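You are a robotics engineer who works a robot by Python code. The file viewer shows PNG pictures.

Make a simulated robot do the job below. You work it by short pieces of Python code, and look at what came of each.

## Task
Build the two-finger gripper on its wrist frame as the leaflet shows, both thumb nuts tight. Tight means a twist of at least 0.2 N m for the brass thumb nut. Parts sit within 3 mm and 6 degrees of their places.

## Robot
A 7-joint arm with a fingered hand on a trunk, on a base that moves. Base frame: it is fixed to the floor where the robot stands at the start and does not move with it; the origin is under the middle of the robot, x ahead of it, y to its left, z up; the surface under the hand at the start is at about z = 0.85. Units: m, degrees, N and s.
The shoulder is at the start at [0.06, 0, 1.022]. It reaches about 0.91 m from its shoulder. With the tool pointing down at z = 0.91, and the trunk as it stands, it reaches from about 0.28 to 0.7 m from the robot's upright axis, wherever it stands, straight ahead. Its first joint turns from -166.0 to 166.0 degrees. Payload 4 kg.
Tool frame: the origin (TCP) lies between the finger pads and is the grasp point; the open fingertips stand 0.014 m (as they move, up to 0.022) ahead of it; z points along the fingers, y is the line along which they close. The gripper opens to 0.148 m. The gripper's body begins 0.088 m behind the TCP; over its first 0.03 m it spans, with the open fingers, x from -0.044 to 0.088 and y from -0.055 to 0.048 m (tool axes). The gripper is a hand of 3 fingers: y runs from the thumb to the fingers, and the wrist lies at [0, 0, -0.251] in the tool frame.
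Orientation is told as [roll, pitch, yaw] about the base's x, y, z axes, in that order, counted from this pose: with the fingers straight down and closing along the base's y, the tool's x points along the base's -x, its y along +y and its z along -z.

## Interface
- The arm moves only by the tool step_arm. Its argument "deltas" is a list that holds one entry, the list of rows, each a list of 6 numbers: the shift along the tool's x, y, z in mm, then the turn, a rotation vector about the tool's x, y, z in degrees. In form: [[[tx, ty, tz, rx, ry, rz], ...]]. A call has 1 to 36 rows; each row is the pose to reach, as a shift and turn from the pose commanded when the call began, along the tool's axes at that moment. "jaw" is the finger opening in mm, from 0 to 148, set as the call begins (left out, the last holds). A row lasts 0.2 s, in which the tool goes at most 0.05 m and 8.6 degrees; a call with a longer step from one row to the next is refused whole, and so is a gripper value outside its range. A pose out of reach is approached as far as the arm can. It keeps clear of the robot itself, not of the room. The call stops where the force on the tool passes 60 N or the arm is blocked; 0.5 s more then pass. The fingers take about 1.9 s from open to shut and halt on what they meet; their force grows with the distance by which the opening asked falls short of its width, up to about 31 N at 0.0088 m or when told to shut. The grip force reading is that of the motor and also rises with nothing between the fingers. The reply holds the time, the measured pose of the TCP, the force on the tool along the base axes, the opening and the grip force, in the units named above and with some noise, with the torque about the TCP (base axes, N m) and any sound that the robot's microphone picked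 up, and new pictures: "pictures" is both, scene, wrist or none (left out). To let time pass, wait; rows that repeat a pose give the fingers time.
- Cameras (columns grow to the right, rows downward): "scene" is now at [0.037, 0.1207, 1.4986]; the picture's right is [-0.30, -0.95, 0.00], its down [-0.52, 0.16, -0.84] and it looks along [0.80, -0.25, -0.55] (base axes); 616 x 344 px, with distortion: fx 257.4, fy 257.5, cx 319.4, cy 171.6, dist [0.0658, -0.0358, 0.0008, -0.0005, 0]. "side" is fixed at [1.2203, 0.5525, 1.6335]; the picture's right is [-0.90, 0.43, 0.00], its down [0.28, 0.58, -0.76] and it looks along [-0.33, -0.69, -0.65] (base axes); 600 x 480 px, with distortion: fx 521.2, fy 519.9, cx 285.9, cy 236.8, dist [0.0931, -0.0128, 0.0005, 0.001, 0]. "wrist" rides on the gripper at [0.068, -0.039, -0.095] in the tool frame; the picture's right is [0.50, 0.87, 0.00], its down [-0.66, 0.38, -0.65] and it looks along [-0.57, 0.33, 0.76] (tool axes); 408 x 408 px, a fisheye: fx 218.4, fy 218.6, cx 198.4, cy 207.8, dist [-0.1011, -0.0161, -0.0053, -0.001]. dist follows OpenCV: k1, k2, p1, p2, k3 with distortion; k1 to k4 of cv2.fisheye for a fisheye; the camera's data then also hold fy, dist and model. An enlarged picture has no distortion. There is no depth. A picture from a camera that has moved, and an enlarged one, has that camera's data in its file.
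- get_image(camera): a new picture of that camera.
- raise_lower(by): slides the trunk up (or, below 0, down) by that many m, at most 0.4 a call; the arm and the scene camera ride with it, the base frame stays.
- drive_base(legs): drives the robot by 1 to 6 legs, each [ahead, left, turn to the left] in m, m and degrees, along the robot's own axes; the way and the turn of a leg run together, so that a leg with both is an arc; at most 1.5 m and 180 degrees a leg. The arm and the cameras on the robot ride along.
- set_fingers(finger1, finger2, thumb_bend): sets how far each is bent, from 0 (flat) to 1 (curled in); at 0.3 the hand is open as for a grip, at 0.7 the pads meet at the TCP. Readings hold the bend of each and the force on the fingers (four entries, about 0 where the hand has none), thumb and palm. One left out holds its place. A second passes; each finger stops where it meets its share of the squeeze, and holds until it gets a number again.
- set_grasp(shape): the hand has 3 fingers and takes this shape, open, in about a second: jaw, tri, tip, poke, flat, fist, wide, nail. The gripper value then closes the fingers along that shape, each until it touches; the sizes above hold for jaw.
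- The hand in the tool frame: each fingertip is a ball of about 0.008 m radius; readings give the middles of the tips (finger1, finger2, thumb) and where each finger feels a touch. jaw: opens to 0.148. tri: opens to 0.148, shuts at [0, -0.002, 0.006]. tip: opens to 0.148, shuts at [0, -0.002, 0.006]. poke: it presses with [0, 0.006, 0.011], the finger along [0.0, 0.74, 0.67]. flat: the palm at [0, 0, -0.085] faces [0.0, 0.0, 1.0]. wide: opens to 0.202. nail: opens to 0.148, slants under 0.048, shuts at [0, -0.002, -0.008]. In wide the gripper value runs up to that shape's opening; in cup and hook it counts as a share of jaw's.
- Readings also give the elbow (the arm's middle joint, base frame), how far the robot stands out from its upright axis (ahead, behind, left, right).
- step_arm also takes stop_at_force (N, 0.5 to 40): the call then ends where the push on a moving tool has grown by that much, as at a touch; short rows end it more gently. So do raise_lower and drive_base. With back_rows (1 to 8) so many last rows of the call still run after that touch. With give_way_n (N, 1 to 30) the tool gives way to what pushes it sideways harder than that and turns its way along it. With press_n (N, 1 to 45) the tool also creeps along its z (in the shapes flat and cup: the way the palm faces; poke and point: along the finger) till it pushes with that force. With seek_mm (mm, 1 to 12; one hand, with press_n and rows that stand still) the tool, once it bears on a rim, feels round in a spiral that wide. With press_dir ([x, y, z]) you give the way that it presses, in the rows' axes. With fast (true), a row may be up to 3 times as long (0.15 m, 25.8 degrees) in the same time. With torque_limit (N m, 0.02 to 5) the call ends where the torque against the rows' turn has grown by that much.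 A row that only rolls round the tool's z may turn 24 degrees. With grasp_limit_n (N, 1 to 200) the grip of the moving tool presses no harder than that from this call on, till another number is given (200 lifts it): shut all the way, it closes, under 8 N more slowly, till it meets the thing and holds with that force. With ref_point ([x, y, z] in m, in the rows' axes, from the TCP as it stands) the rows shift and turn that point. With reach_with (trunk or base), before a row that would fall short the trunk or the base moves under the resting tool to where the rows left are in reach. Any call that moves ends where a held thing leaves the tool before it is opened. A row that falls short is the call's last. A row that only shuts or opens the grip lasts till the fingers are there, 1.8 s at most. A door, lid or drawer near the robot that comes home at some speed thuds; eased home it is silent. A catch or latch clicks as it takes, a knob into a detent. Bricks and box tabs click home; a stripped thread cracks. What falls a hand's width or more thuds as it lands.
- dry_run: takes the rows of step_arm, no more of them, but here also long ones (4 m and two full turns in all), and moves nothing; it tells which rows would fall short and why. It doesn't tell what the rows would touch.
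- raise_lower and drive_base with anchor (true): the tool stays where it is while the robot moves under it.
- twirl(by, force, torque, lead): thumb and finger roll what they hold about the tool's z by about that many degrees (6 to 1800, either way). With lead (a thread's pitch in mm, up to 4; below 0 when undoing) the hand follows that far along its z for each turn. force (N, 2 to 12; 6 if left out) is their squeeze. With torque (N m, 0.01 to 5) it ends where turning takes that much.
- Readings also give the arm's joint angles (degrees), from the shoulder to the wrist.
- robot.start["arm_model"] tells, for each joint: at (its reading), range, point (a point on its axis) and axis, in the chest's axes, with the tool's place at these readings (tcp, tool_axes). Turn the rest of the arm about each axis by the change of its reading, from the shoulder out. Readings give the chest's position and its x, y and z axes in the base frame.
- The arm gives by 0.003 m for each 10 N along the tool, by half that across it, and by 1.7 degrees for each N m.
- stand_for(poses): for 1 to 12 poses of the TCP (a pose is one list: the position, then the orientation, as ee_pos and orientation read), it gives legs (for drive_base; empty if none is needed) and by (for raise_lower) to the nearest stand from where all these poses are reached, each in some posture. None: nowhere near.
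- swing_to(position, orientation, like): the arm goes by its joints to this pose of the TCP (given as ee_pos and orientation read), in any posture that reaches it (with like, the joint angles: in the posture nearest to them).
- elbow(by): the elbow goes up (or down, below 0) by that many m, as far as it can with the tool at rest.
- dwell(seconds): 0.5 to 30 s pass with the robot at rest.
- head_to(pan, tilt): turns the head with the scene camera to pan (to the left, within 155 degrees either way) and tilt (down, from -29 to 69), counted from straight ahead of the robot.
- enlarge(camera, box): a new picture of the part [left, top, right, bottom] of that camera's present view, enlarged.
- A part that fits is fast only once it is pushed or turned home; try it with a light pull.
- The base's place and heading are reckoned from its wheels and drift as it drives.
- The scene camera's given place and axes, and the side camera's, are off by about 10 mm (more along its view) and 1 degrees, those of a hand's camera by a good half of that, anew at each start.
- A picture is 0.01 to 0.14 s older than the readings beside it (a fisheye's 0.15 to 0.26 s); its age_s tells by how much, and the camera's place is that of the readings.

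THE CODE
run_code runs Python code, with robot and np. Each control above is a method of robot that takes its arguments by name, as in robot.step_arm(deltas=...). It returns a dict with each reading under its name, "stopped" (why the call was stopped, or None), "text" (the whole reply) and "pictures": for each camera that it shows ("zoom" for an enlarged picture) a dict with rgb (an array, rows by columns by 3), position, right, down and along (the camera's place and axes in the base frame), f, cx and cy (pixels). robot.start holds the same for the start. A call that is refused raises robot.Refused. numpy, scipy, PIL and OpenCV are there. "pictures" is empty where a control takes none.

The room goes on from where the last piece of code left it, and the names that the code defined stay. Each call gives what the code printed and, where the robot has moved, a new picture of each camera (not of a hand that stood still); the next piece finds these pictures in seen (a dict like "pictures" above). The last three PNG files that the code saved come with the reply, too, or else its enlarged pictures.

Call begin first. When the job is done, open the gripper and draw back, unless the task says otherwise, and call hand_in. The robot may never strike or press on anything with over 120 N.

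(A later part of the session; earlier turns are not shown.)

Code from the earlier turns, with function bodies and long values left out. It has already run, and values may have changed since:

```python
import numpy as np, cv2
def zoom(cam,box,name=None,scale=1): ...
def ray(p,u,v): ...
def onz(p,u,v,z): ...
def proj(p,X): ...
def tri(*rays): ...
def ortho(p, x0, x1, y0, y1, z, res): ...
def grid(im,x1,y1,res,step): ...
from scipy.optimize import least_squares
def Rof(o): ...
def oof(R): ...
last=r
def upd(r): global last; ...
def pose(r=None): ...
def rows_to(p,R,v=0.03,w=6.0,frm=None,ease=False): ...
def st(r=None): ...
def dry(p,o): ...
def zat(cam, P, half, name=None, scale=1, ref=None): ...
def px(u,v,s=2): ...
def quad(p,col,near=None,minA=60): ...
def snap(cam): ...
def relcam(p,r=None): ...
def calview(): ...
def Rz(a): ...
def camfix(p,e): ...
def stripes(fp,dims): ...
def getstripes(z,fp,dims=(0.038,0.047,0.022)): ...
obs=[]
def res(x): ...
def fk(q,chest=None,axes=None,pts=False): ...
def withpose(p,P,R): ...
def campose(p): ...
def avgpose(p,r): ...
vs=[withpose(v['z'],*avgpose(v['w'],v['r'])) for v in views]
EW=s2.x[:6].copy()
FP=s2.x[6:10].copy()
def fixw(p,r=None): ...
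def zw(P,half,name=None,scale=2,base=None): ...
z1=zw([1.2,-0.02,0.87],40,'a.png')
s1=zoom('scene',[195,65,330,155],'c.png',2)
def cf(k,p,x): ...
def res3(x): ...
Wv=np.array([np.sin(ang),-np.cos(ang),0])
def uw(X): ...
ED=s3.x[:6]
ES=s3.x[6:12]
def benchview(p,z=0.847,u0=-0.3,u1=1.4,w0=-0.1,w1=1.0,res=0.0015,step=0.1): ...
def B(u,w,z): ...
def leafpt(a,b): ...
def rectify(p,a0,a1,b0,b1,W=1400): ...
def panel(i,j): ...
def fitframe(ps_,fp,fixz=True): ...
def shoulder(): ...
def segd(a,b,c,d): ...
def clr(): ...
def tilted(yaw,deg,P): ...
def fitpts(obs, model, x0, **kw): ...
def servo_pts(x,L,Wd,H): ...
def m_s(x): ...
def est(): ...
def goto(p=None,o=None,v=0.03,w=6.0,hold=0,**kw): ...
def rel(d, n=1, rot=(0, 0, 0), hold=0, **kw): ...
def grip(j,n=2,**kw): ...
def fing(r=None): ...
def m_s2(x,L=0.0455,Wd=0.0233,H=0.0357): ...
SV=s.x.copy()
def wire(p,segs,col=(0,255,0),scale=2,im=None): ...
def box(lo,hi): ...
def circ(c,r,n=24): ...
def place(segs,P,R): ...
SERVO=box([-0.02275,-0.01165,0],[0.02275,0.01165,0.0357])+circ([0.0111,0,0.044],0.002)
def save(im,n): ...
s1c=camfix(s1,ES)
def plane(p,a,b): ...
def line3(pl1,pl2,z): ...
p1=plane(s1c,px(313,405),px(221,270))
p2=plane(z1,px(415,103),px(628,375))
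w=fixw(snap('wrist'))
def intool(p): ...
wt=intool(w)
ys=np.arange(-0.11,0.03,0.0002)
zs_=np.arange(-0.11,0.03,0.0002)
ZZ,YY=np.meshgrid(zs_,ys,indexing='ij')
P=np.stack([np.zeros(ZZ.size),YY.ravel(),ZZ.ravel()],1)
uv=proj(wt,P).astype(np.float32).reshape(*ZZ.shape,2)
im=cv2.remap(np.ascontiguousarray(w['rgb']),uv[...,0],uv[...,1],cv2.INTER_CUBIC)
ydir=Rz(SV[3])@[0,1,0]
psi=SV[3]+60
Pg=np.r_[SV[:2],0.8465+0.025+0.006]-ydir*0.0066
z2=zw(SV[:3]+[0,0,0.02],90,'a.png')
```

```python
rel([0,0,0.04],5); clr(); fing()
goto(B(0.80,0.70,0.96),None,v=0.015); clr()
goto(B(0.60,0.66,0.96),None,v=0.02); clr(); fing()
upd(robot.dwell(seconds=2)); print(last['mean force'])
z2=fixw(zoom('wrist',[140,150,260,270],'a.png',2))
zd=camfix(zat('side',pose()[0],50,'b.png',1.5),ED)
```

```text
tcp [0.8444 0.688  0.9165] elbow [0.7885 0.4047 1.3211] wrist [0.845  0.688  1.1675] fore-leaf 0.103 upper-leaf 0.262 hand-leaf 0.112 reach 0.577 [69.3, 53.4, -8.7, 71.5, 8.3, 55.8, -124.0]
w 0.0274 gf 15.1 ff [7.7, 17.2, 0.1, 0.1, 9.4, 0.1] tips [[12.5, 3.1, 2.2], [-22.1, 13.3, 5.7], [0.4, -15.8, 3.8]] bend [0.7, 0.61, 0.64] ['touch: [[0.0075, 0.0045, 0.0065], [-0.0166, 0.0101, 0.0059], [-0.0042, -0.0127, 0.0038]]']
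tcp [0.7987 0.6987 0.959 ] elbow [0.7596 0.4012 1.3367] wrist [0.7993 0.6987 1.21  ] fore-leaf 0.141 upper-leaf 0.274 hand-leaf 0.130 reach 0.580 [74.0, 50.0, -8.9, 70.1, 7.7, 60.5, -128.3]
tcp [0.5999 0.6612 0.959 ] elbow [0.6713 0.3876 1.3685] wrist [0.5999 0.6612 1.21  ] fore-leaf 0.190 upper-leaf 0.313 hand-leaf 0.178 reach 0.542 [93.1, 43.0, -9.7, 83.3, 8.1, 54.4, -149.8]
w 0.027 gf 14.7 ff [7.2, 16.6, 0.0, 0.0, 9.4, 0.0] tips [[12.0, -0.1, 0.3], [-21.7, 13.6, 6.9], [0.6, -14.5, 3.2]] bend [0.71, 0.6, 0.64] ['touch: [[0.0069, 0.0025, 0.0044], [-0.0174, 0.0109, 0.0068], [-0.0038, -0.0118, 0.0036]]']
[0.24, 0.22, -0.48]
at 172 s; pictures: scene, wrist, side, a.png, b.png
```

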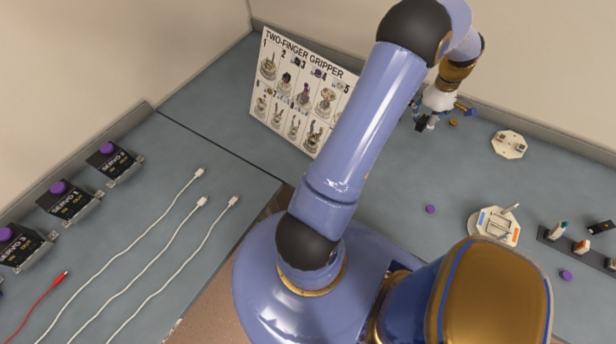

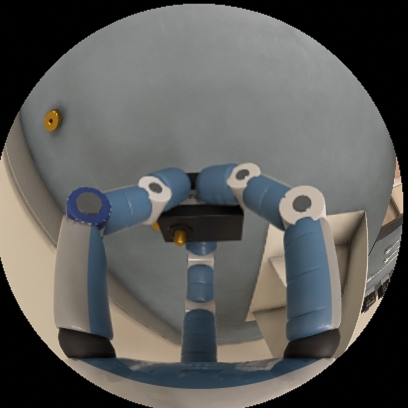

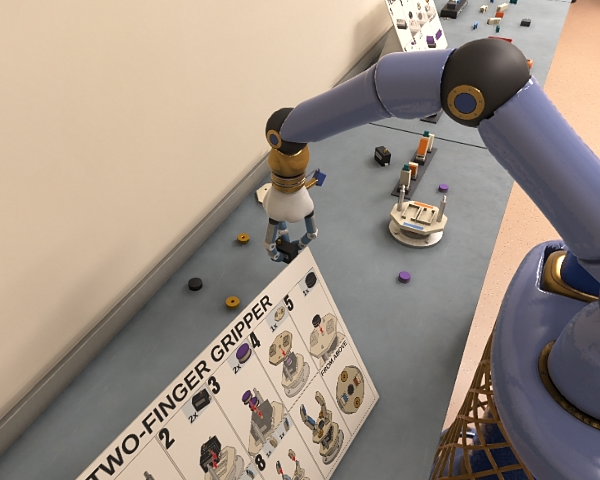

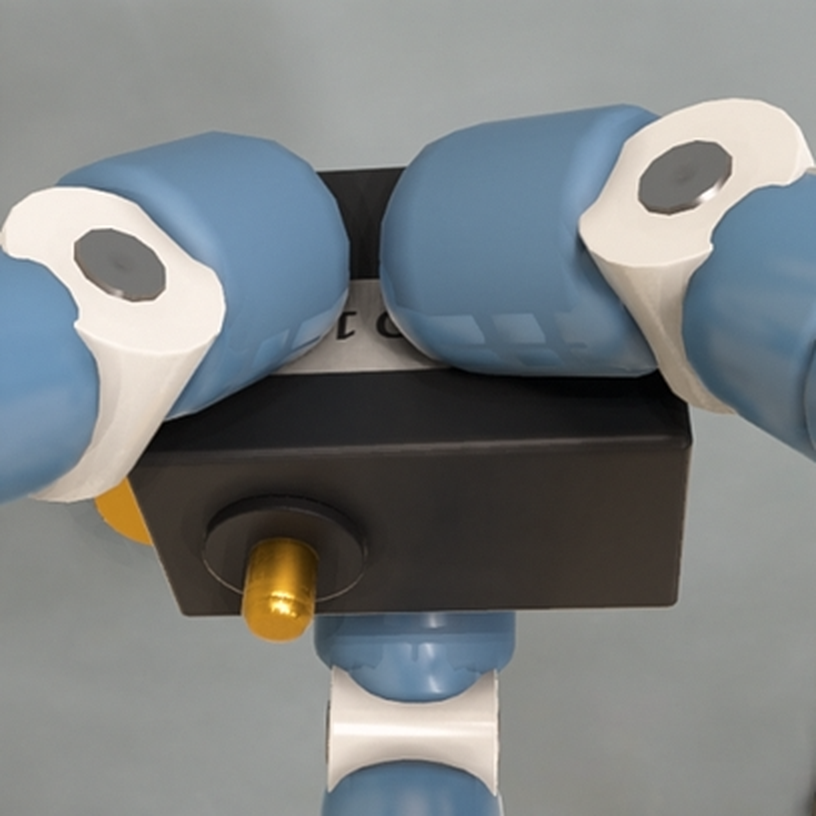

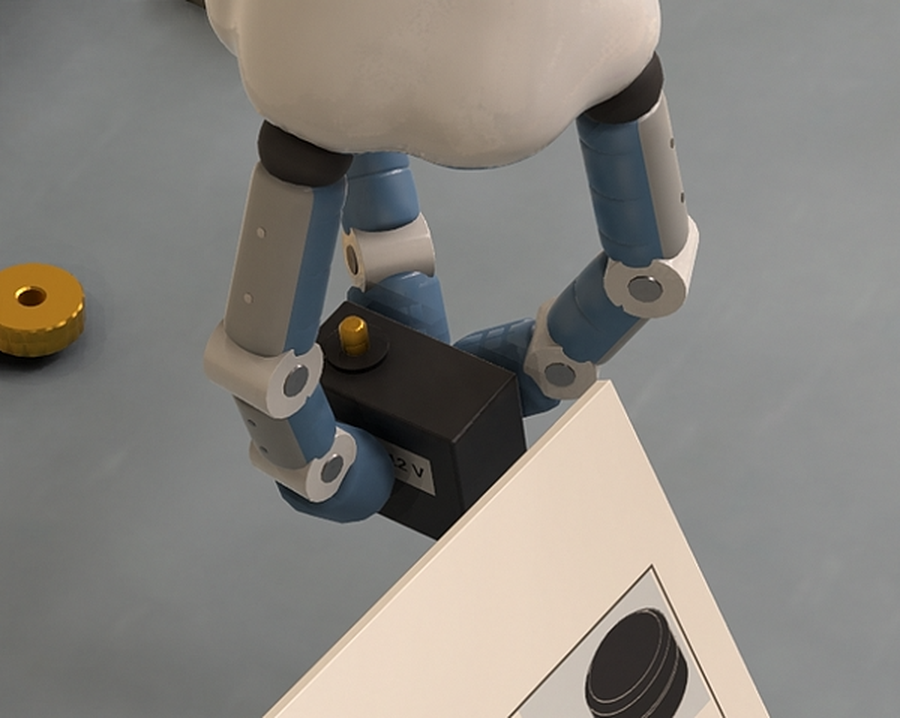

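```python
goto(B(0.56,0.56,0.93),[0,0,-30],v=0.02); clr()
goto(B(0.56,0.56,0.888),None,v=0.012)
r=rel([0,0,-0.016],8,stop_at_force=3); st(); fing()
grip(60,4); fing()
rel([0,0,0.08],4); upd(robot.dwell(seconds=0.5))
z2=zw(B(0.56,0.56,0.865),45,'a.png')
```

```text
tcp [0.5596 0.5602 0.9283] elbow [0.6643 0.3486 1.4037] wrist [0.5574 0.5606 1.1793] fore-leaf 0.198 upper-leaf 0.356 hand-leaf 0.187 reach 0.451 [94.6, 34.6, -15.7, 107.2, 14.5, 40.2, -140.9]
STOPPED: stopped in row 8: the force on the tool changed by as much as was asked; the commanded pose now lies on the row's line, as far along as the tool got
t 176.9 pos [0.7861, -0.0928, 0.8769] ori [0.3, 0.1, -29.7] F [-0.8, 0.5, 0.3] M [0.0, -0.04, 0.01] w 0.0263 gf 15.4 q [96.5, 41.1, -13.2, 107.0, 16.1, 34.0, -142.3]
w 0.0263 gf 15.4 ff [6.5, 17.1, 0.0, 0.1, 10.4, 0.0] tips [[9.4, 0.6, 0.4], [-24.7, 12.5, 7.4], [0.2, -13.5, 3.1]] bend [0.72, 0.6, 0.64] ['touch: [[0.0038, 0.0032, 0.0057], [-0.0197, 0.0101, 0.0064], [-0.0036, -0.0108, 0.0043]]']
w 0.0594 gf 0.0 ff [0.0, 0.0, 0.0, 0.1, 0.0, 0.0] tips [[32.8, 18.5, 6.4], [-33.1, 18.6, 5.6], [-0.1, -37.6, 6.1]] bend [0.54, 0.54, 0.54] ['mean force: [-0.05, 0.1, 0.23]']
at 181 s; pictures: scene, wrist, side, a.png
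```

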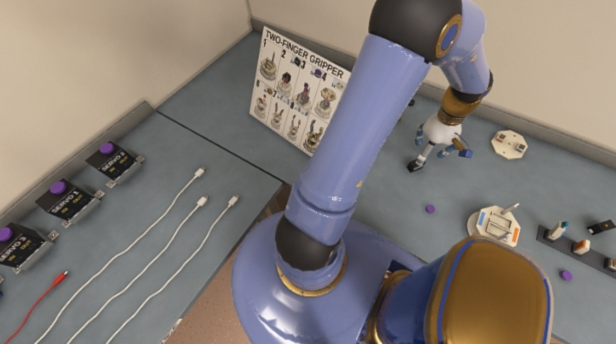

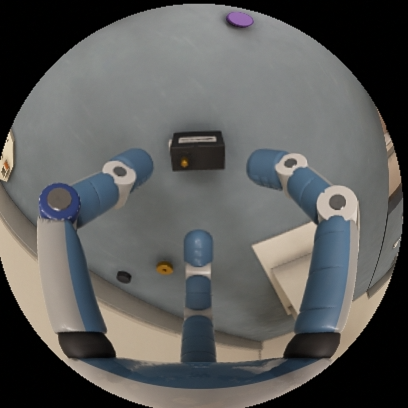

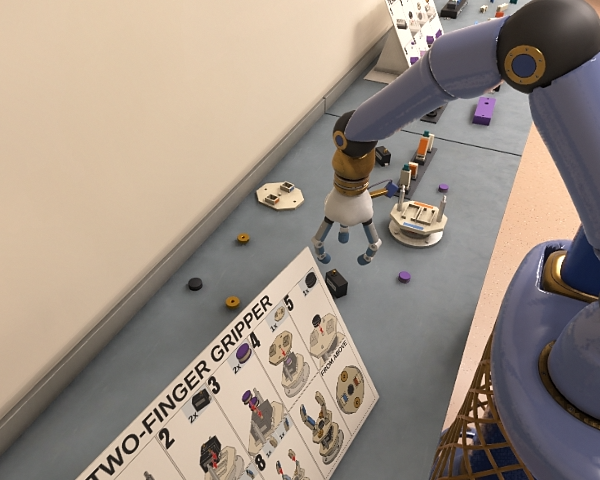

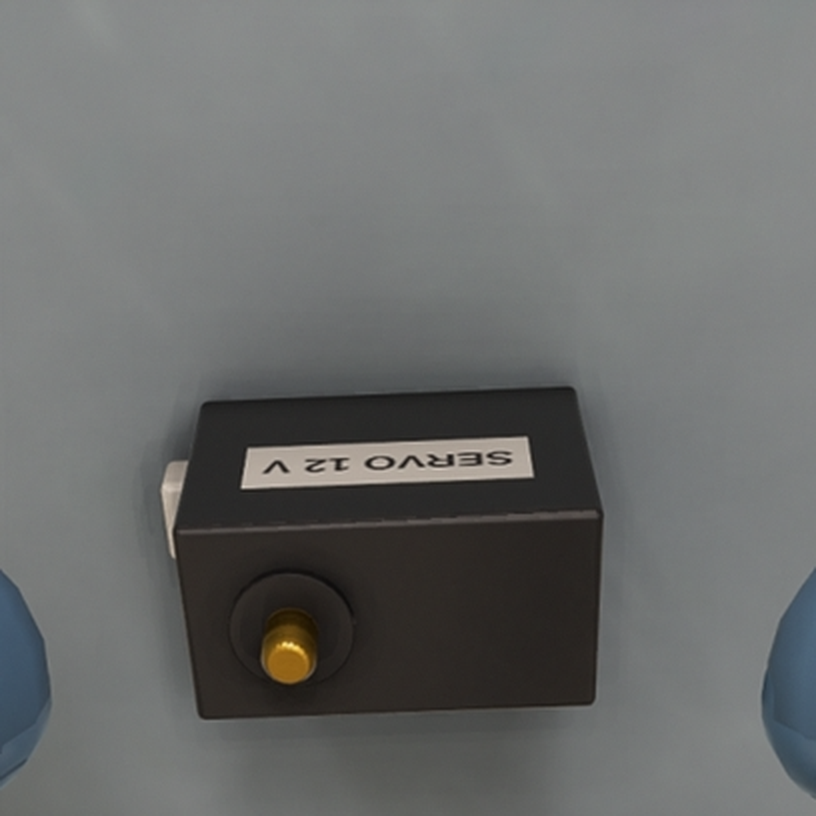

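```python
N1=B(0.697,0.733,0.858); CP=B(0.683,0.83,0.855); N2=B(0.517,0.81,0.858)
goto(B(0.62,0.68,0.94),[0,0,-30]); upd(robot.dwell(seconds=0.5))
n1a=zw(N1,34); cpa=zw(CP,34); n2a=zw(N2,34)
goto(B(0.697,0.733,0.92),[0,0,-40]); upd(robot.dwell(seconds=0.5))
n1b=zw(N1,34); cpb=zw(CP,34); n2b=zw(N2,34)
save(np.vstack([np.hstack([p['rgb'] for p in (n1a,cpa,n2a)]),np.hstack([p['rgb'] for p in (n1b,cpb,n2b)])]),'a.png'); clr()
```

```text
tcp [0.6974 0.7326 0.9192] elbow [0.727  0.432  1.2984] wrist [0.6986 0.7319 1.1702] fore-leaf 0.126 upper-leaf 0.225 hand-leaf 0.180 reach 0.601 [81.1, 58.1, -15.5, 62.6, 14.7, 61.0, -108.3]
at 184 s; pictures: scene, wrist, side, a.png
```

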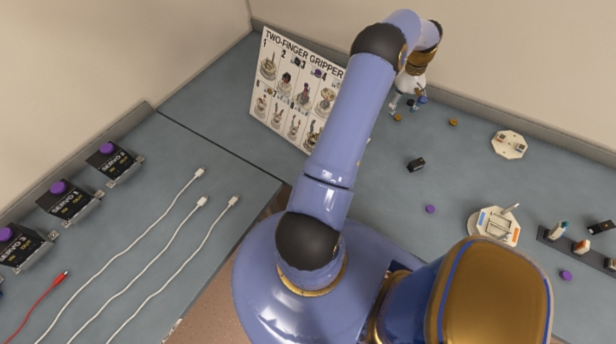

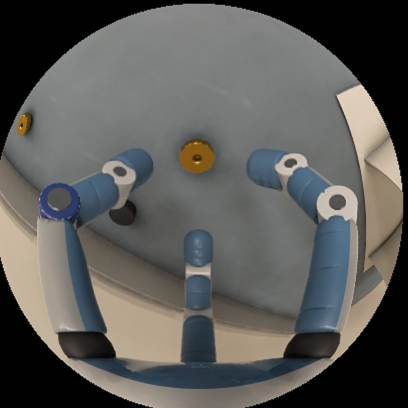

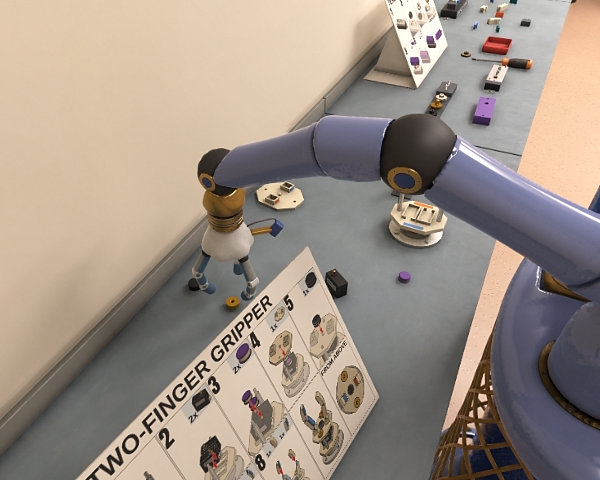

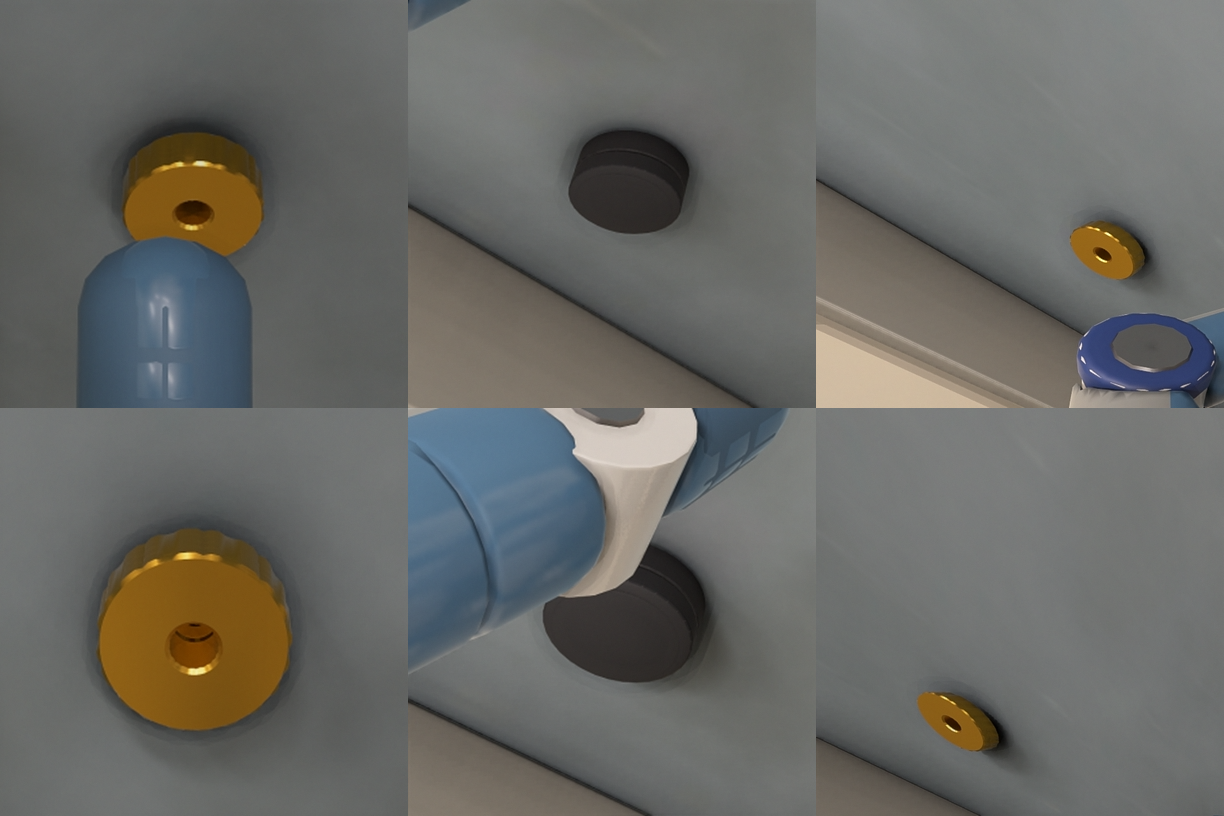

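```python
from scipy.spatial import ConvexHull
def mask(p,kind):
    hsv=cv2.cvtColor(cv2.GaussianBlur(p['rgb'],(3,3),0),cv2.COLOR_RGB2HSV); H,S_,V=[hsv[...,i].astype(int) for i in range(3)]
    if kind=='brass': return (H>=10)&(H<=30)&(S_>140)&(V>45)
    if kind=='black': return (V<75)&(S_<90)&((H>130)|(H<25)|(V<45))
    if kind=='purple': return ((H>=122)&(H<=160)&(S_>70)&(V>30))
def contour(p,kind,P):
    m=mask(p,kind).astype(np.uint8); m=cv2.morphologyEx(m,cv2.MORPH_CLOSE,np.ones((5,5),np.uint8))
    n,lab,stt,cen=cv2.connectedComponentsWithStats(m); uv=proj(p,P)[0]
    c=[i for i in range(1,n) if stt[i,4]>150]
    i=min(c,key=lambda i:np.linalg.norm(cen[i]-uv))
    cnt=max(cv2.findContours((lab==i).astype(np.uint8),cv2.RETR_EXTERNAL,cv2.CHAIN_APPROX_NONE)[0],key=len)[:,0].astype(float)
    h=ConvexHull(cnt); d=(cnt@h.equations[:,:2].T+h.equations[:,2]).max(1)
    H,W=m.shape
    ok=(d>-1.5)&(cnt[:,0]>1)&(cnt[:,1]>1)&(cnt[:,0]<W-2)&(cnt[:,1]<H-2)
    return cnt[ok][::2]
AA=np.linspace(0,2*np.pi,72,endpoint=False); CIRC=np.stack([np.cos(AA),np.sin(AA),0*AA],1)
def cylpts(top,r,h,R=None):
    R=np.eye(3) if R is None else R
    return np.vstack([CIRC*r,CIRC*r-[0,0,h]])@R.T+top
def hulld(p,P,cnt):
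    h=ConvexHull(proj(p,P)); return (cnt@h.equations[:,:2].T+h.equations[:,2]).max(1)+0.5
def fitcyl(ps_,kind,top,r,h,free='xyzrh'):
    cs=[contour(p,kind,np.array(top)-[0,0,h/2]) for p in ps_]
    x0=np.r_[top,r,h]; I=['xyzrh'.index(c) for c in free]
    def rs(y):
        x=x0.copy(); x[I]=y
        return np.concatenate([hulld(p,cylpts(x[:3],x[3],x[4]),c) for p,c in zip(ps_,cs)])
    s=least_squares(rs,x0[I],x_scale=0.001,diff_step=1e-5,loss='soft_l1'); s=least_squares(rs,s.x,x_scale=0.001,diff_step=1e-5,loss='cauchy')
    x=x0.copy(); x[I]=s.x; return x,float(np.median(np.abs(s.fun)))
x,e=fitcyl([n1a,n1b],'brass',N1+[0,0,0.005],0.013,0.01); print(x,uw(x[:3]),e)
print(tri(ray(n1a,193,214),ray(n1b,195,648-408)))
x,e=fitcyl([n2a,n2b],'brass',N2+[0,0,0.005],0.013,0.01); print(x,uw(x[:3]),e)
x,e=fitcyl([cpa,cpb],'black',CP+[0,0,0.005],0.013,0.012); print(x,uw(x[:3]),e)
```

```text
[ 1.0032 -0.1451  0.8599  0.0133  0.0082] [0.6974 0.7356 0.8599] 0.570242937313175
(array([ 1.0035, -0.1449,  0.8598]), [np.float64(0.00012408353557508088), np.float64(0.00012408353557518423)])
[ 0.9077 -0.316   0.8623  0.0128  0.0086] [0.5165 0.8106 0.8623] 0.2893578691364739
[ 1.0524 -0.2307  0.8583  0.0143  0.0111] [0.6829 0.8333 0.8583] 0.8353209158269408
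at 184 s; pictures: none, as the robot has not moved
```

```python
N1=np.array([1.0033,-0.1450,0.861])
goto([N1[0],N1[1],0.875],[0,0,-40],v=0.015,jaw=44); clr()
r=rel([0,0,-0.02],10,stop_at_force=2); st(); fing(); P,R=est(); print(P)
rel([0,0,0.002],1)
grip(0,6,grasp_limit_n=8); fing(); st()
z2=fixw(zoom('wrist',[150,140,250,240],'a.png',2))
```

```text
tcp [0.6978 0.7359 0.8742] elbow [0.7243 0.4441 1.2668] wrist [0.697  0.7366 1.1252] fore-leaf 0.095 upper-leaf 0.192 hand-leaf 0.185 reach 0.606 [82.2, 63.1, -14.2, 60.7, 15.1, 58.1, -109.0]
STOPPED: stopped in row 7: the force on the tool changed by as much as was asked; the commanded pose now lies on the row's line, as far along as the tool got
t 187.0 pos [1.0044, -0.1452, 0.8651] ori [0.2, 0.1, -39.9] F [0.1, 0.4, 1.3] M [0.02, -0.02, 0.0] w 0.0449 gf 0.1 q [82.2, 64.1, -14.0, 60.5, 15.2, 57.3, -109.0]
w 0.0449 gf 0.1 ff [0.4, 0.7, 0.0, 0.1, 0.0, 0.0] tips [[26.3, 14.4, 6.0], [-25.5, 14.4, 6.5], [-1.1, -30.3, 6.6]] bend [0.58, 0.58, 0.58] ['touch: [-, [-0.0265, 0.0135, 0.0144], -]']
[ 1.0044 -0.1453  0.8654]
w 0.0235 gf 7.0 ff [5.8, 4.9, 0.0, 0.1, 5.9, 0.1] tips [[16.3, 9.5, 5.8], [-15.4, 10.1, 4.5], [-0.1, -18.8, 6.2]] bend [0.64, 0.65, 0.63] ['mean force: [-0.1, -0.01, 0.1]', 'touch: [[0.0117, 0.0084, 0.0059], [-0.0106, 0.0064, 0.0052], [0.0009, -0.0139, 0.0065]]']
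t 190.0 pos [1.0033, -0.1442, 0.8665] ori [0.1, 0.1, -39.9] F [-1.1, 0.0, 0.4] M [-0.03, -0.01, -0.01] w 0.0235 gf 7.0 q [82.2, 63.9, -14.1, 60.5, 15.1, 57.4, -108.9]
at 190 s; pictures: scene, wrist, side, a.png
```

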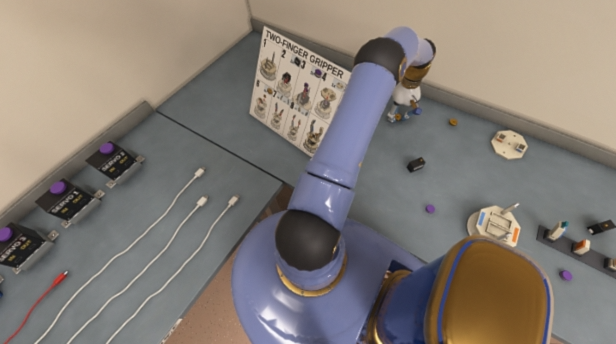

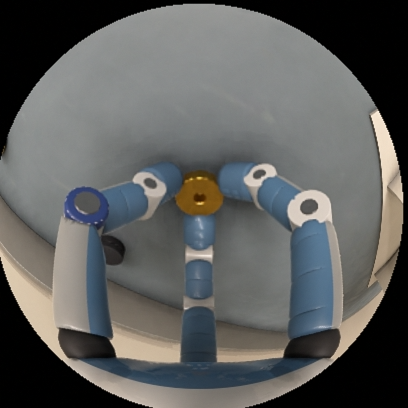

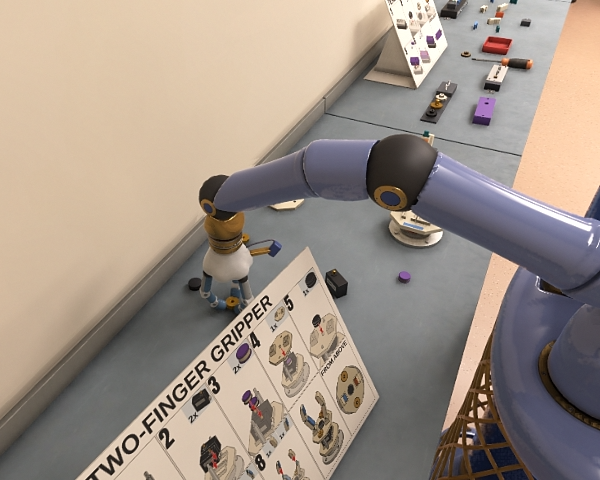

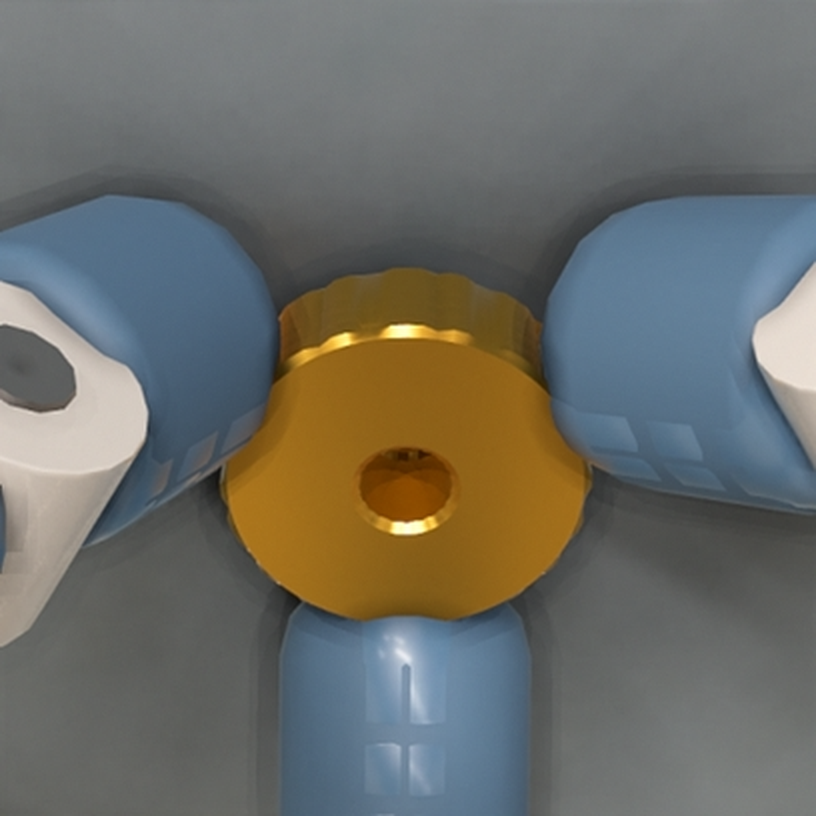

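```python
nut_in_hand=dict(z=zoom('wrist',[165,160,235,230]),r=last)
zg=est()[0][2]
rel([0,0,0.07],7); fing()
goto(B(0.64,0.62,0.94),None,v=0.02); clr()
goto(B(0.61,0.45,0.93),None,v=0.02); clr()
goto(B(0.61,0.45,zg+0.008),None,v=0.012)
rel([0,0,-0.012],6,stop_at_force=2); st(); fing()
grip(44,3)
rel([0,0,0.08],4); upd(robot.dwell(seconds=0.5))
```

```text
w 0.0238 gf 8.1 ff [6.7, 5.9, 0.1, 0.1, 7.0, 0.0] tips [[16.3, 9.5, 5.8], [-16.2, 8.9, 4.6], [-0.3, -19.5, 4.8]] bend [0.64, 0.65, 0.63] ['touch: [[0.0109, 0.0072, 0.0056], [-0.0114, 0.0058, 0.0046], [0.0013, -0.0139, 0.0046]]']
tcp [0.6406 0.6193 0.9405] elbow [0.7021 0.3676 1.3876] wrist [0.6403 0.6199 1.1915] fore-leaf 0.143 upper-leaf 0.331 hand-leaf 0.121 reach 0.493 [85.0, 38.6, -14.7, 96.6, 12.7, 46.6, -117.5]
tcp [0.6115 0.4494 0.929 ] elbow [0.6778 0.2817 1.4509] wrist [0.6111 0.4499 1.18  ] fore-leaf 0.185 upper-leaf 0.402 hand-leaf 0.172 reach 0.330 [90.2, 20.5, -15.2, 132.9, 11.5, 27.9, -126.8]
STOPPED: stopped in row 6: the force on the tool changed by as much as was asked; the commanded pose now lies on the row's line, as far along as the tool got
t 199.2 pos [0.7561, 0.0238, 0.8654] ori [0.1, 0.1, -39.8] F [-0.4, 0.3, 0.8] M [0.02, -0.02, 0.01] w 0.0236 gf 8.2 q [96.0, 31.4, -9.1, 132.4, 16.3, 17.3, -131.5]
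w 0.0236 gf 8.2 ff [7.7, 6.7, 0.0, 0.2, 7.0, 0.0] tips [[15.9, 9.9, 4.8], [-15.3, 8.9, 5.4], [-0.7, -19.1, 6.1]] bend [0.64, 0.65, 0.63] ['touch: [[0.011, 0.0078, 0.0057], [-0.0116, 0.0063, 0.0057], [0.001, -0.014, 0.0059]]']
at 203 s; pictures: scene, wrist, side, 272_zoom.png
```

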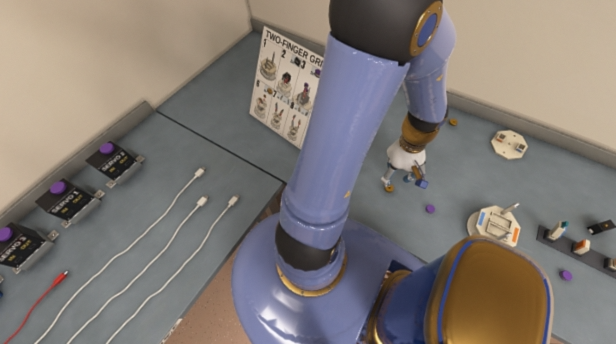

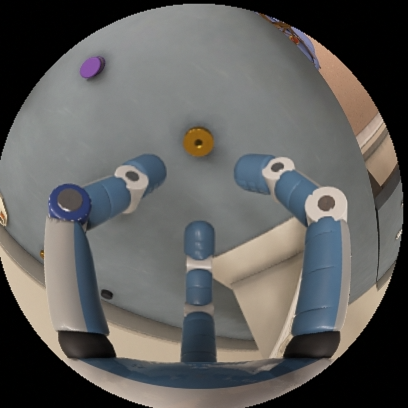

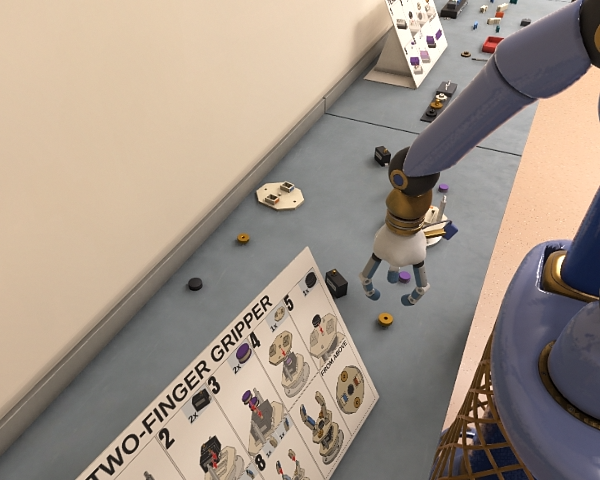

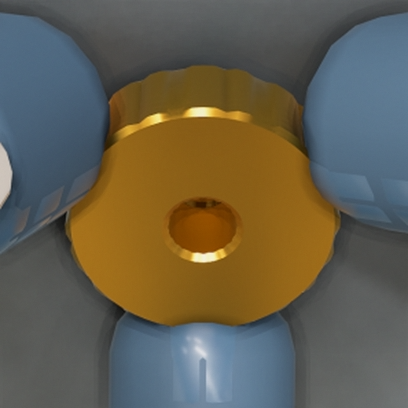

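```python
nz=nut_in_hand['z']; nz_t=withpose(nz,np.zeros(3),np.eye(3))
ncnt=contour(nz,'brass',camfix(withpose(nz,*pose(nut_in_hand['r'])),EW)['position']+0.12*np.array(nz['along']))
def res4(x):
    S=stripes([x[6],x[7],0.9003,x[8]],(0.038,0.047,0.022))
    a=np.concatenate([(proj(camfix(vs[i],x[:6]),S[c])-q).ravel() for i,c,q in obs])/2.5
    q=camfix(nz_t,x[:6])
    b=(proj(q,[0.0003,0.0003,x[9]])[0]-[204,229.5])/3.0
    c=hulld(q,cylpts([0.0003,0.0003,x[9]+x[10]],x[11],x[10]),ncnt)*0.1
    return np.r_[a,b,c,(x[9]-0.0018)/0.001]
s4=least_squares(res4,np.r_[EW,FP[0],FP[1],FP[3],0.002,0.009,0.013],loss='soft_l1',x_scale='jac',diff_step=1e-5)
print(EW,'\n',s4.x,np.sqrt(np.mean((s4.fun[:184]*2.5)**2)),s4.fun[184:186]*3)
for e in (EW,s4.x[:6]):
    q=camfix(nz_t,e); print(q['position'],onz(q,204,229.5,0.0018),onz(q,204,229.5,0.0058))
```

```text
[-0.0013 -0.0019  0.0046 -0.132   0.1122 -0.6254] 
 [-0.0006  0.001   0.0017 -0.0568  0.0033 -0.6947  0.55   -0.1647 38.2846
  0.0026  0.0089  0.0133] 0.9437744463662273 [-1.9906  0.296 ]
[ 0.0658 -0.0391 -0.089 ] [ 0.0036 -0.0019  0.0018] [ 0.0008 -0.0003  0.0058]
[ 0.0659 -0.0384 -0.093 ] [0.001  0.0001 0.0018] [-0.0018  0.0018  0.0058]
at 203 s; pictures: none, as the robot has not moved
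```

```python
EW=s4.x[:6].copy()
goto(B(0.60,0.55,1.0),[0,0,-25])
r=upd(robot.drive_base(legs=[[-0.09,-0.01,0]])); print(r['robot x, y, heading'],uw(np.array(r['chest position'])),uw(shoulder()))
goto(B(0.63,0.72,0.93),[0,0,-22]); clr(); upd(robot.dwell(seconds=0.5))
cpa=zw(CP,34); n2a=zw(N2,34)
save(np.hstack([cpa['rgb'],n2a['rgb']]),'a.png')
x,e=fitcyl([cpa],'black',CP+[0,0,0.007],0.014,0.012,'xy'); print(x,uw(x[:3]),e); CP=x[:3]
x,e=fitcyl([n2a],'brass',np.r_[N2[:2],0.8645],0.0132,0.009,'xy'); print(x,uw(x[:3]),e); N2=x[:3]
for t in (6,8,10,12): print(t,dry(np.r_[CP[:2],0.868],tilted(-22,t,CP))[:300])
```

```text
[0.5105, 0.231, 38.0] [0.5426 0.1408 1.1471] [0.6026 0.141  1.1471]
tcp [0.6287 0.7199 0.927 ] elbow [0.6339 0.4276 1.3219] wrist [0.6291 0.7187 1.178 ] fore-leaf 0.173 upper-leaf 0.270 hand-leaf 0.198 reach 0.579 [82.3, 52.6, -8.4, 70.5, 7.8, 57.3, -121.3]
[ 1.0526 -0.2286  0.862   0.014   0.012 ] [0.6844 0.8318 0.862 ] 0.6687791825330294
[ 0.9089 -0.3156  0.8645  0.0132  0.009 ] [0.5177 0.811  0.8645] 0.6125095022380833
6 would fall short: row 1 (row 1: the arm is stretched; short by 0.012 m and 0.0 degrees; no clear posture reaches the last pose from here; it does with the base -0.071 m ahead and -0.071 to the left; it does with the tool turned by [-6.0, -14.0, 1.0] degrees about the base axes; with reach_with the r
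8 every row is in reach
fingertips at the last pose, as now bent (base frame): [[1.036, -0.205, 0.86], [1.084, -0.224, 0.866], [1.043, -0.256, 0.866]]
10 every row is in reach
fingertips at the last pose, as now bent (base frame): [[1.036, -0.205, 0.859], [1.084, -0.224, 0.867], [1.043, -0.256, 0.866]]
12 every row is in reach
fingertips at the last pose, as now bent (base frame): [[1.036, -0.205, 0.858], [1.084, -0.224, 0.868], [1.043, -0.256, 0.866]]
at 208 s; pictures: scene, wrist, side, a.png
```

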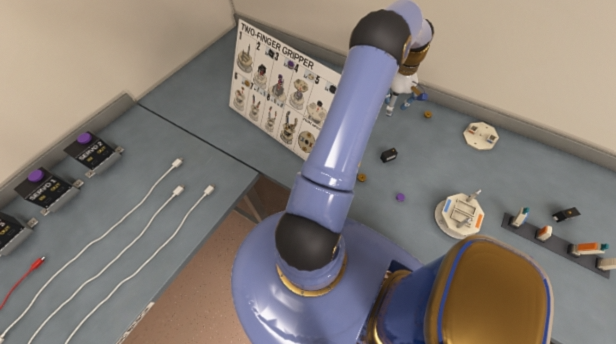

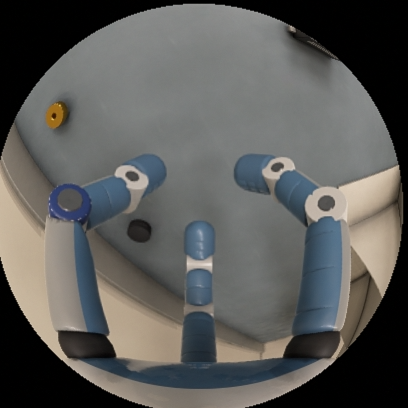

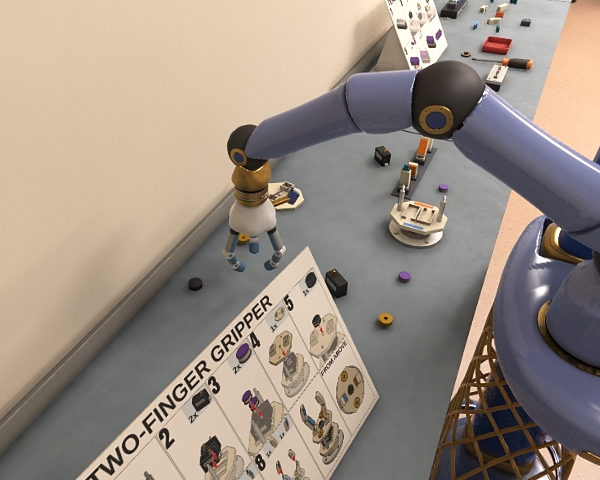

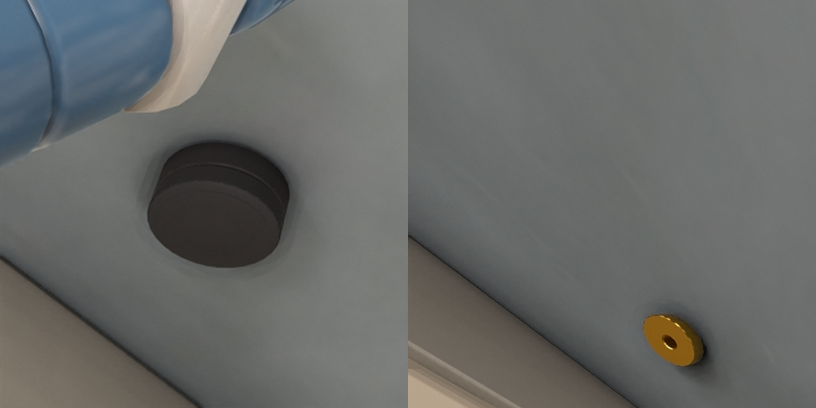

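```python
Rg=tilted(-22,10,CP)
goto(np.r_[CP[:2],0.91],Rg,v=0.015,jaw=48); clr()
upd(robot.dwell(seconds=0.5)); cpa=zw(CP,40)
x,e=fitcyl([cpa],'black',CP,0.014,0.012,'xy'); print(x,uw(x[:3]),e)
if np.linalg.norm(x[:3]-CP)<0.005:
    CP=x[:3]
    goto(np.r_[CP[:2],0.872]-0.001*Wv,Rg,v=0.006,stop_at_force=2); clr(); st()
    grip(33,3); fing()
    rel([0,0,-0.005],4,stop_at_force=1.5); st(); fing()
z2=fixw(zoom('wrist',[140,130,260,250],'a.png',1.5))
```

```text
tcp [0.6865 0.8325 0.91  ] elbow [0.6508 0.4723 1.1993] wrist [0.6815 0.7916 1.1576] fore-leaf 0.113 upper-leaf 0.154 hand-leaf 0.246 reach 0.655 [81.1, 74.9, -7.6, 29.2, 8.0, 66.8, -115.1]
[ 1.052  -0.2276  0.862   0.014   0.012 ] [0.6845 0.8306 0.862 ] 0.7401019389735204
tcp [0.6847 0.8304 0.8707] elbow [0.65   0.4704 1.1945] wrist [0.6798 0.7864 1.1178] fore-leaf 0.103 upper-leaf 0.153 hand-leaf 0.238 reach 0.651 [80.8, 75.3, -7.3, 35.4, 7.9, 59.4, -115.7]
t 212.5 pos [1.052, -0.2273, 0.8707] ori [-4.1, -9.3, -21.4] F [0.7, -0.3, -0.8] M [0.03, 0.0, 0.05] w 0.0476 gf 0.1 q [80.8, 75.3, -7.3, 35.4, 7.9, 59.4, -115.7]
w 0.0335 gf 0.0 ff [0.0, 0.0, 0.0, 0.1, 0.0, 0.0] tips [[20.6, 11.8, 5.9], [-21.0, 12.3, 6.6], [0.1, -24.0, 4.7]] bend [0.61, 0.61, 0.61] ['mean force: [0.25, 0.15, 0.04]']
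STOPPED: stopped in row 4: the force on the tool changed by as much as was asked; the commanded pose now lies on the row's line, as far along as the tool got
t 215.2 pos [1.0498, -0.2274, 0.8688] ori [-4.1, -9.3, -21.4] F [0.0, 0.5, -0.2] M [0.02, -0.01, 0.0] w 0.0339 gf 0.1 q [80.9, 75.8, -7.2, 35.0, 7.9, 59.3, -115.7]
w 0.0339 gf 0.1 ff [0.7, 0.1, 0.1, 0.0, 0.0, 0.1] tips [[20.6, 11.8, 5.9], [-21.0, 12.3, 6.6], [0.1, -24.0, 4.7]] bend [0.61, 0.61, 0.61] ['touch: [[0.0215, 0.0075, 0.0149], -, -]']
at 215 s; pictures: scene, wrist, side, a.png
```

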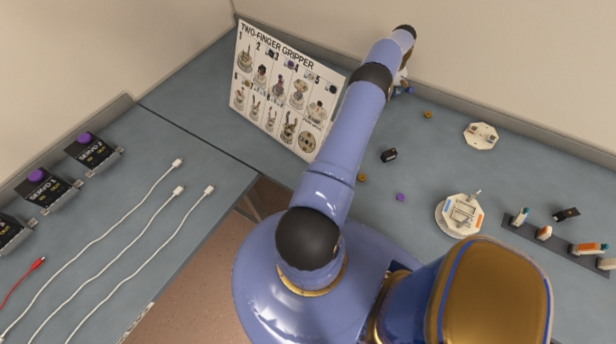

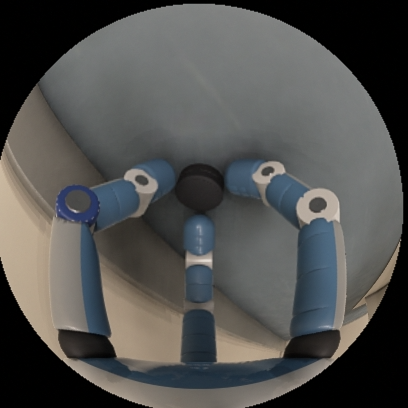

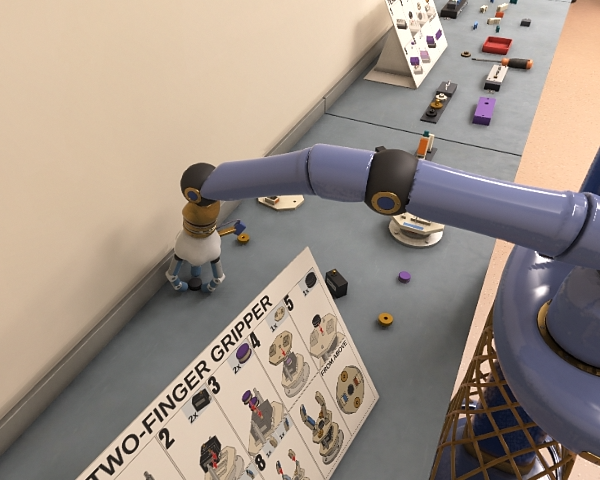

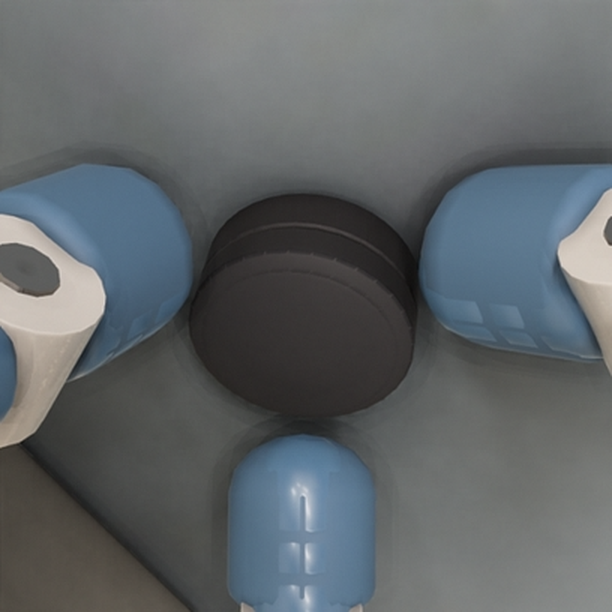

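```python
rel([0,0,0.0005],1); grip(27,3); fing()
d=CP-shoulder(); d[2]=0; d/=np.linalg.norm(d)
goto(np.r_[CP[:2],0.8665]-d*0.07,[0,0,-22],v=0.004,stop_at_force=6); st(); fing(); clr()
z2=fixw(zoom('wrist',[140,130,260,250],'a.png',1.5))
```

```text
w 0.0287 gf 4.8 ff [2.2, 1.9, 0.1, 0.0, 1.6, 0.0] tips [[14.9, 8.5, 4.5], [-16.3, 9.1, 4.2], [0.0, -19.8, 4.3]] bend [0.66, 0.65, 0.62] ['mean force: [0.03, -0.01, 0.3]', 'touch: [[0.0093, 0.0062, 0.0057], [-0.0118, 0.0068, 0.0095], [0.0011, -0.0147, 0.0088]]']
STOPPED: stopped in row 14: the force on the tool changed by as much as was asked; the commanded pose now lies on the row's line, as far along as the tool got
t 220.5 pos [1.019, -0.1959, 0.8697] ori [-1.6, -3.1, -21.9] F [-0.9, 1.0, 4.6] M [0.01, -0.02, 0.01] w 0.0268 gf 5.1 q [80.3, 70.0, -7.1, 46.0, 7.4, 61.0, -115.9]
w 0.0268 gf 5.1 ff [1.4, 4.4, 0.0, 0.0, 2.5, 0.1] tips [[12.0, 7.7, 4.2], [-15.1, 11.1, 5.1], [0.0, -18.9, 5.3]] bend [0.68, 0.65, 0.62] ['touch: [[0.0085, 0.0035, 0.008], [-0.0119, 0.0083, 0.0077], [-0.0004, -0.016, 0.0091]]']
tcp [0.6783 0.7853 0.8697] elbow [0.6513 0.4629 1.2284] wrist [0.6776 0.77   1.1202] fore-leaf 0.113 upper-leaf 0.176 hand-leaf 0.223 reach 0.635 [80.3, 70.0, -7.1, 46.0, 7.4, 61.0, -115.9]
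at 220 s; pictures: scene, wrist, side, a.png
```

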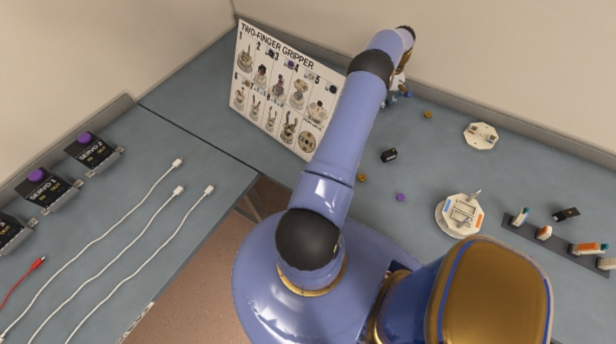

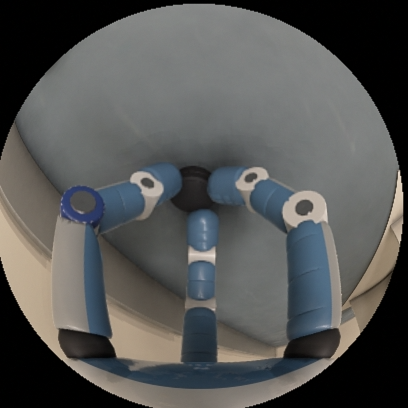

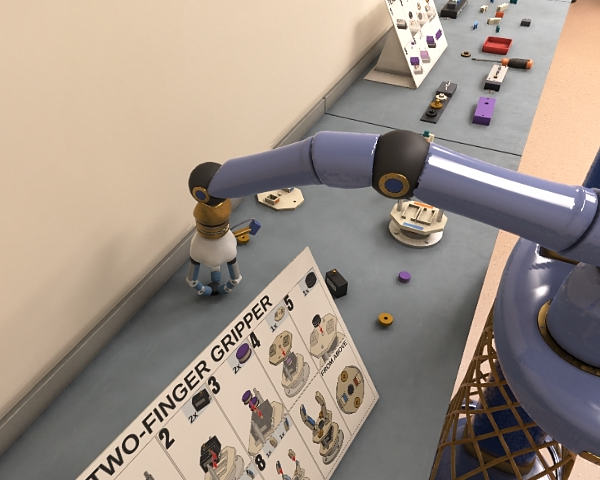

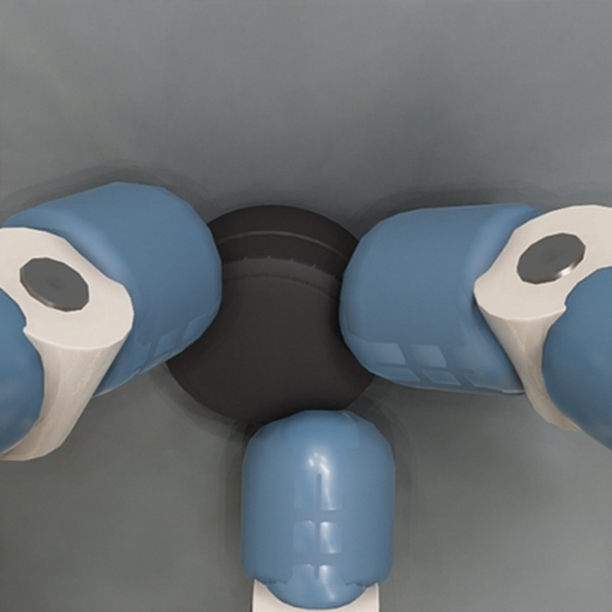

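```python
grip(48,3); rel([0,0,0.02],3); upd(robot.dwell(seconds=0.5))
cpa=zw(B(0.676,0.79,0.856),45)
x,e=fitcyl([cpa],'black',B(0.676,0.79,0.862),0.014,0.012,'xy'); print(x,uw(x[:3]),e); CP=x[:3]
save(wire(cpa,circ(CP,0.014)+circ(CP-[0,0,0.012],0.014)),'a.png')
print(dry(np.r_[CP[:2],0.866],[0,0,-22])[:300],np.linalg.norm((CP-shoulder())[:2]))
```

```text
[ 1.0224 -0.1994  0.862   0.014   0.012 ] [0.6787 0.7901 0.862 ] 0.70783643979874
every row is in reach
fingertips at the last pose, as now bent (base frame): [[1.004, -0.175, 0.861], [1.054, -0.195, 0.861], [1.01, -0.229, 0.861]] 0.6534809168746423
at 224 s; pictures: scene, wrist, side, a.png
```

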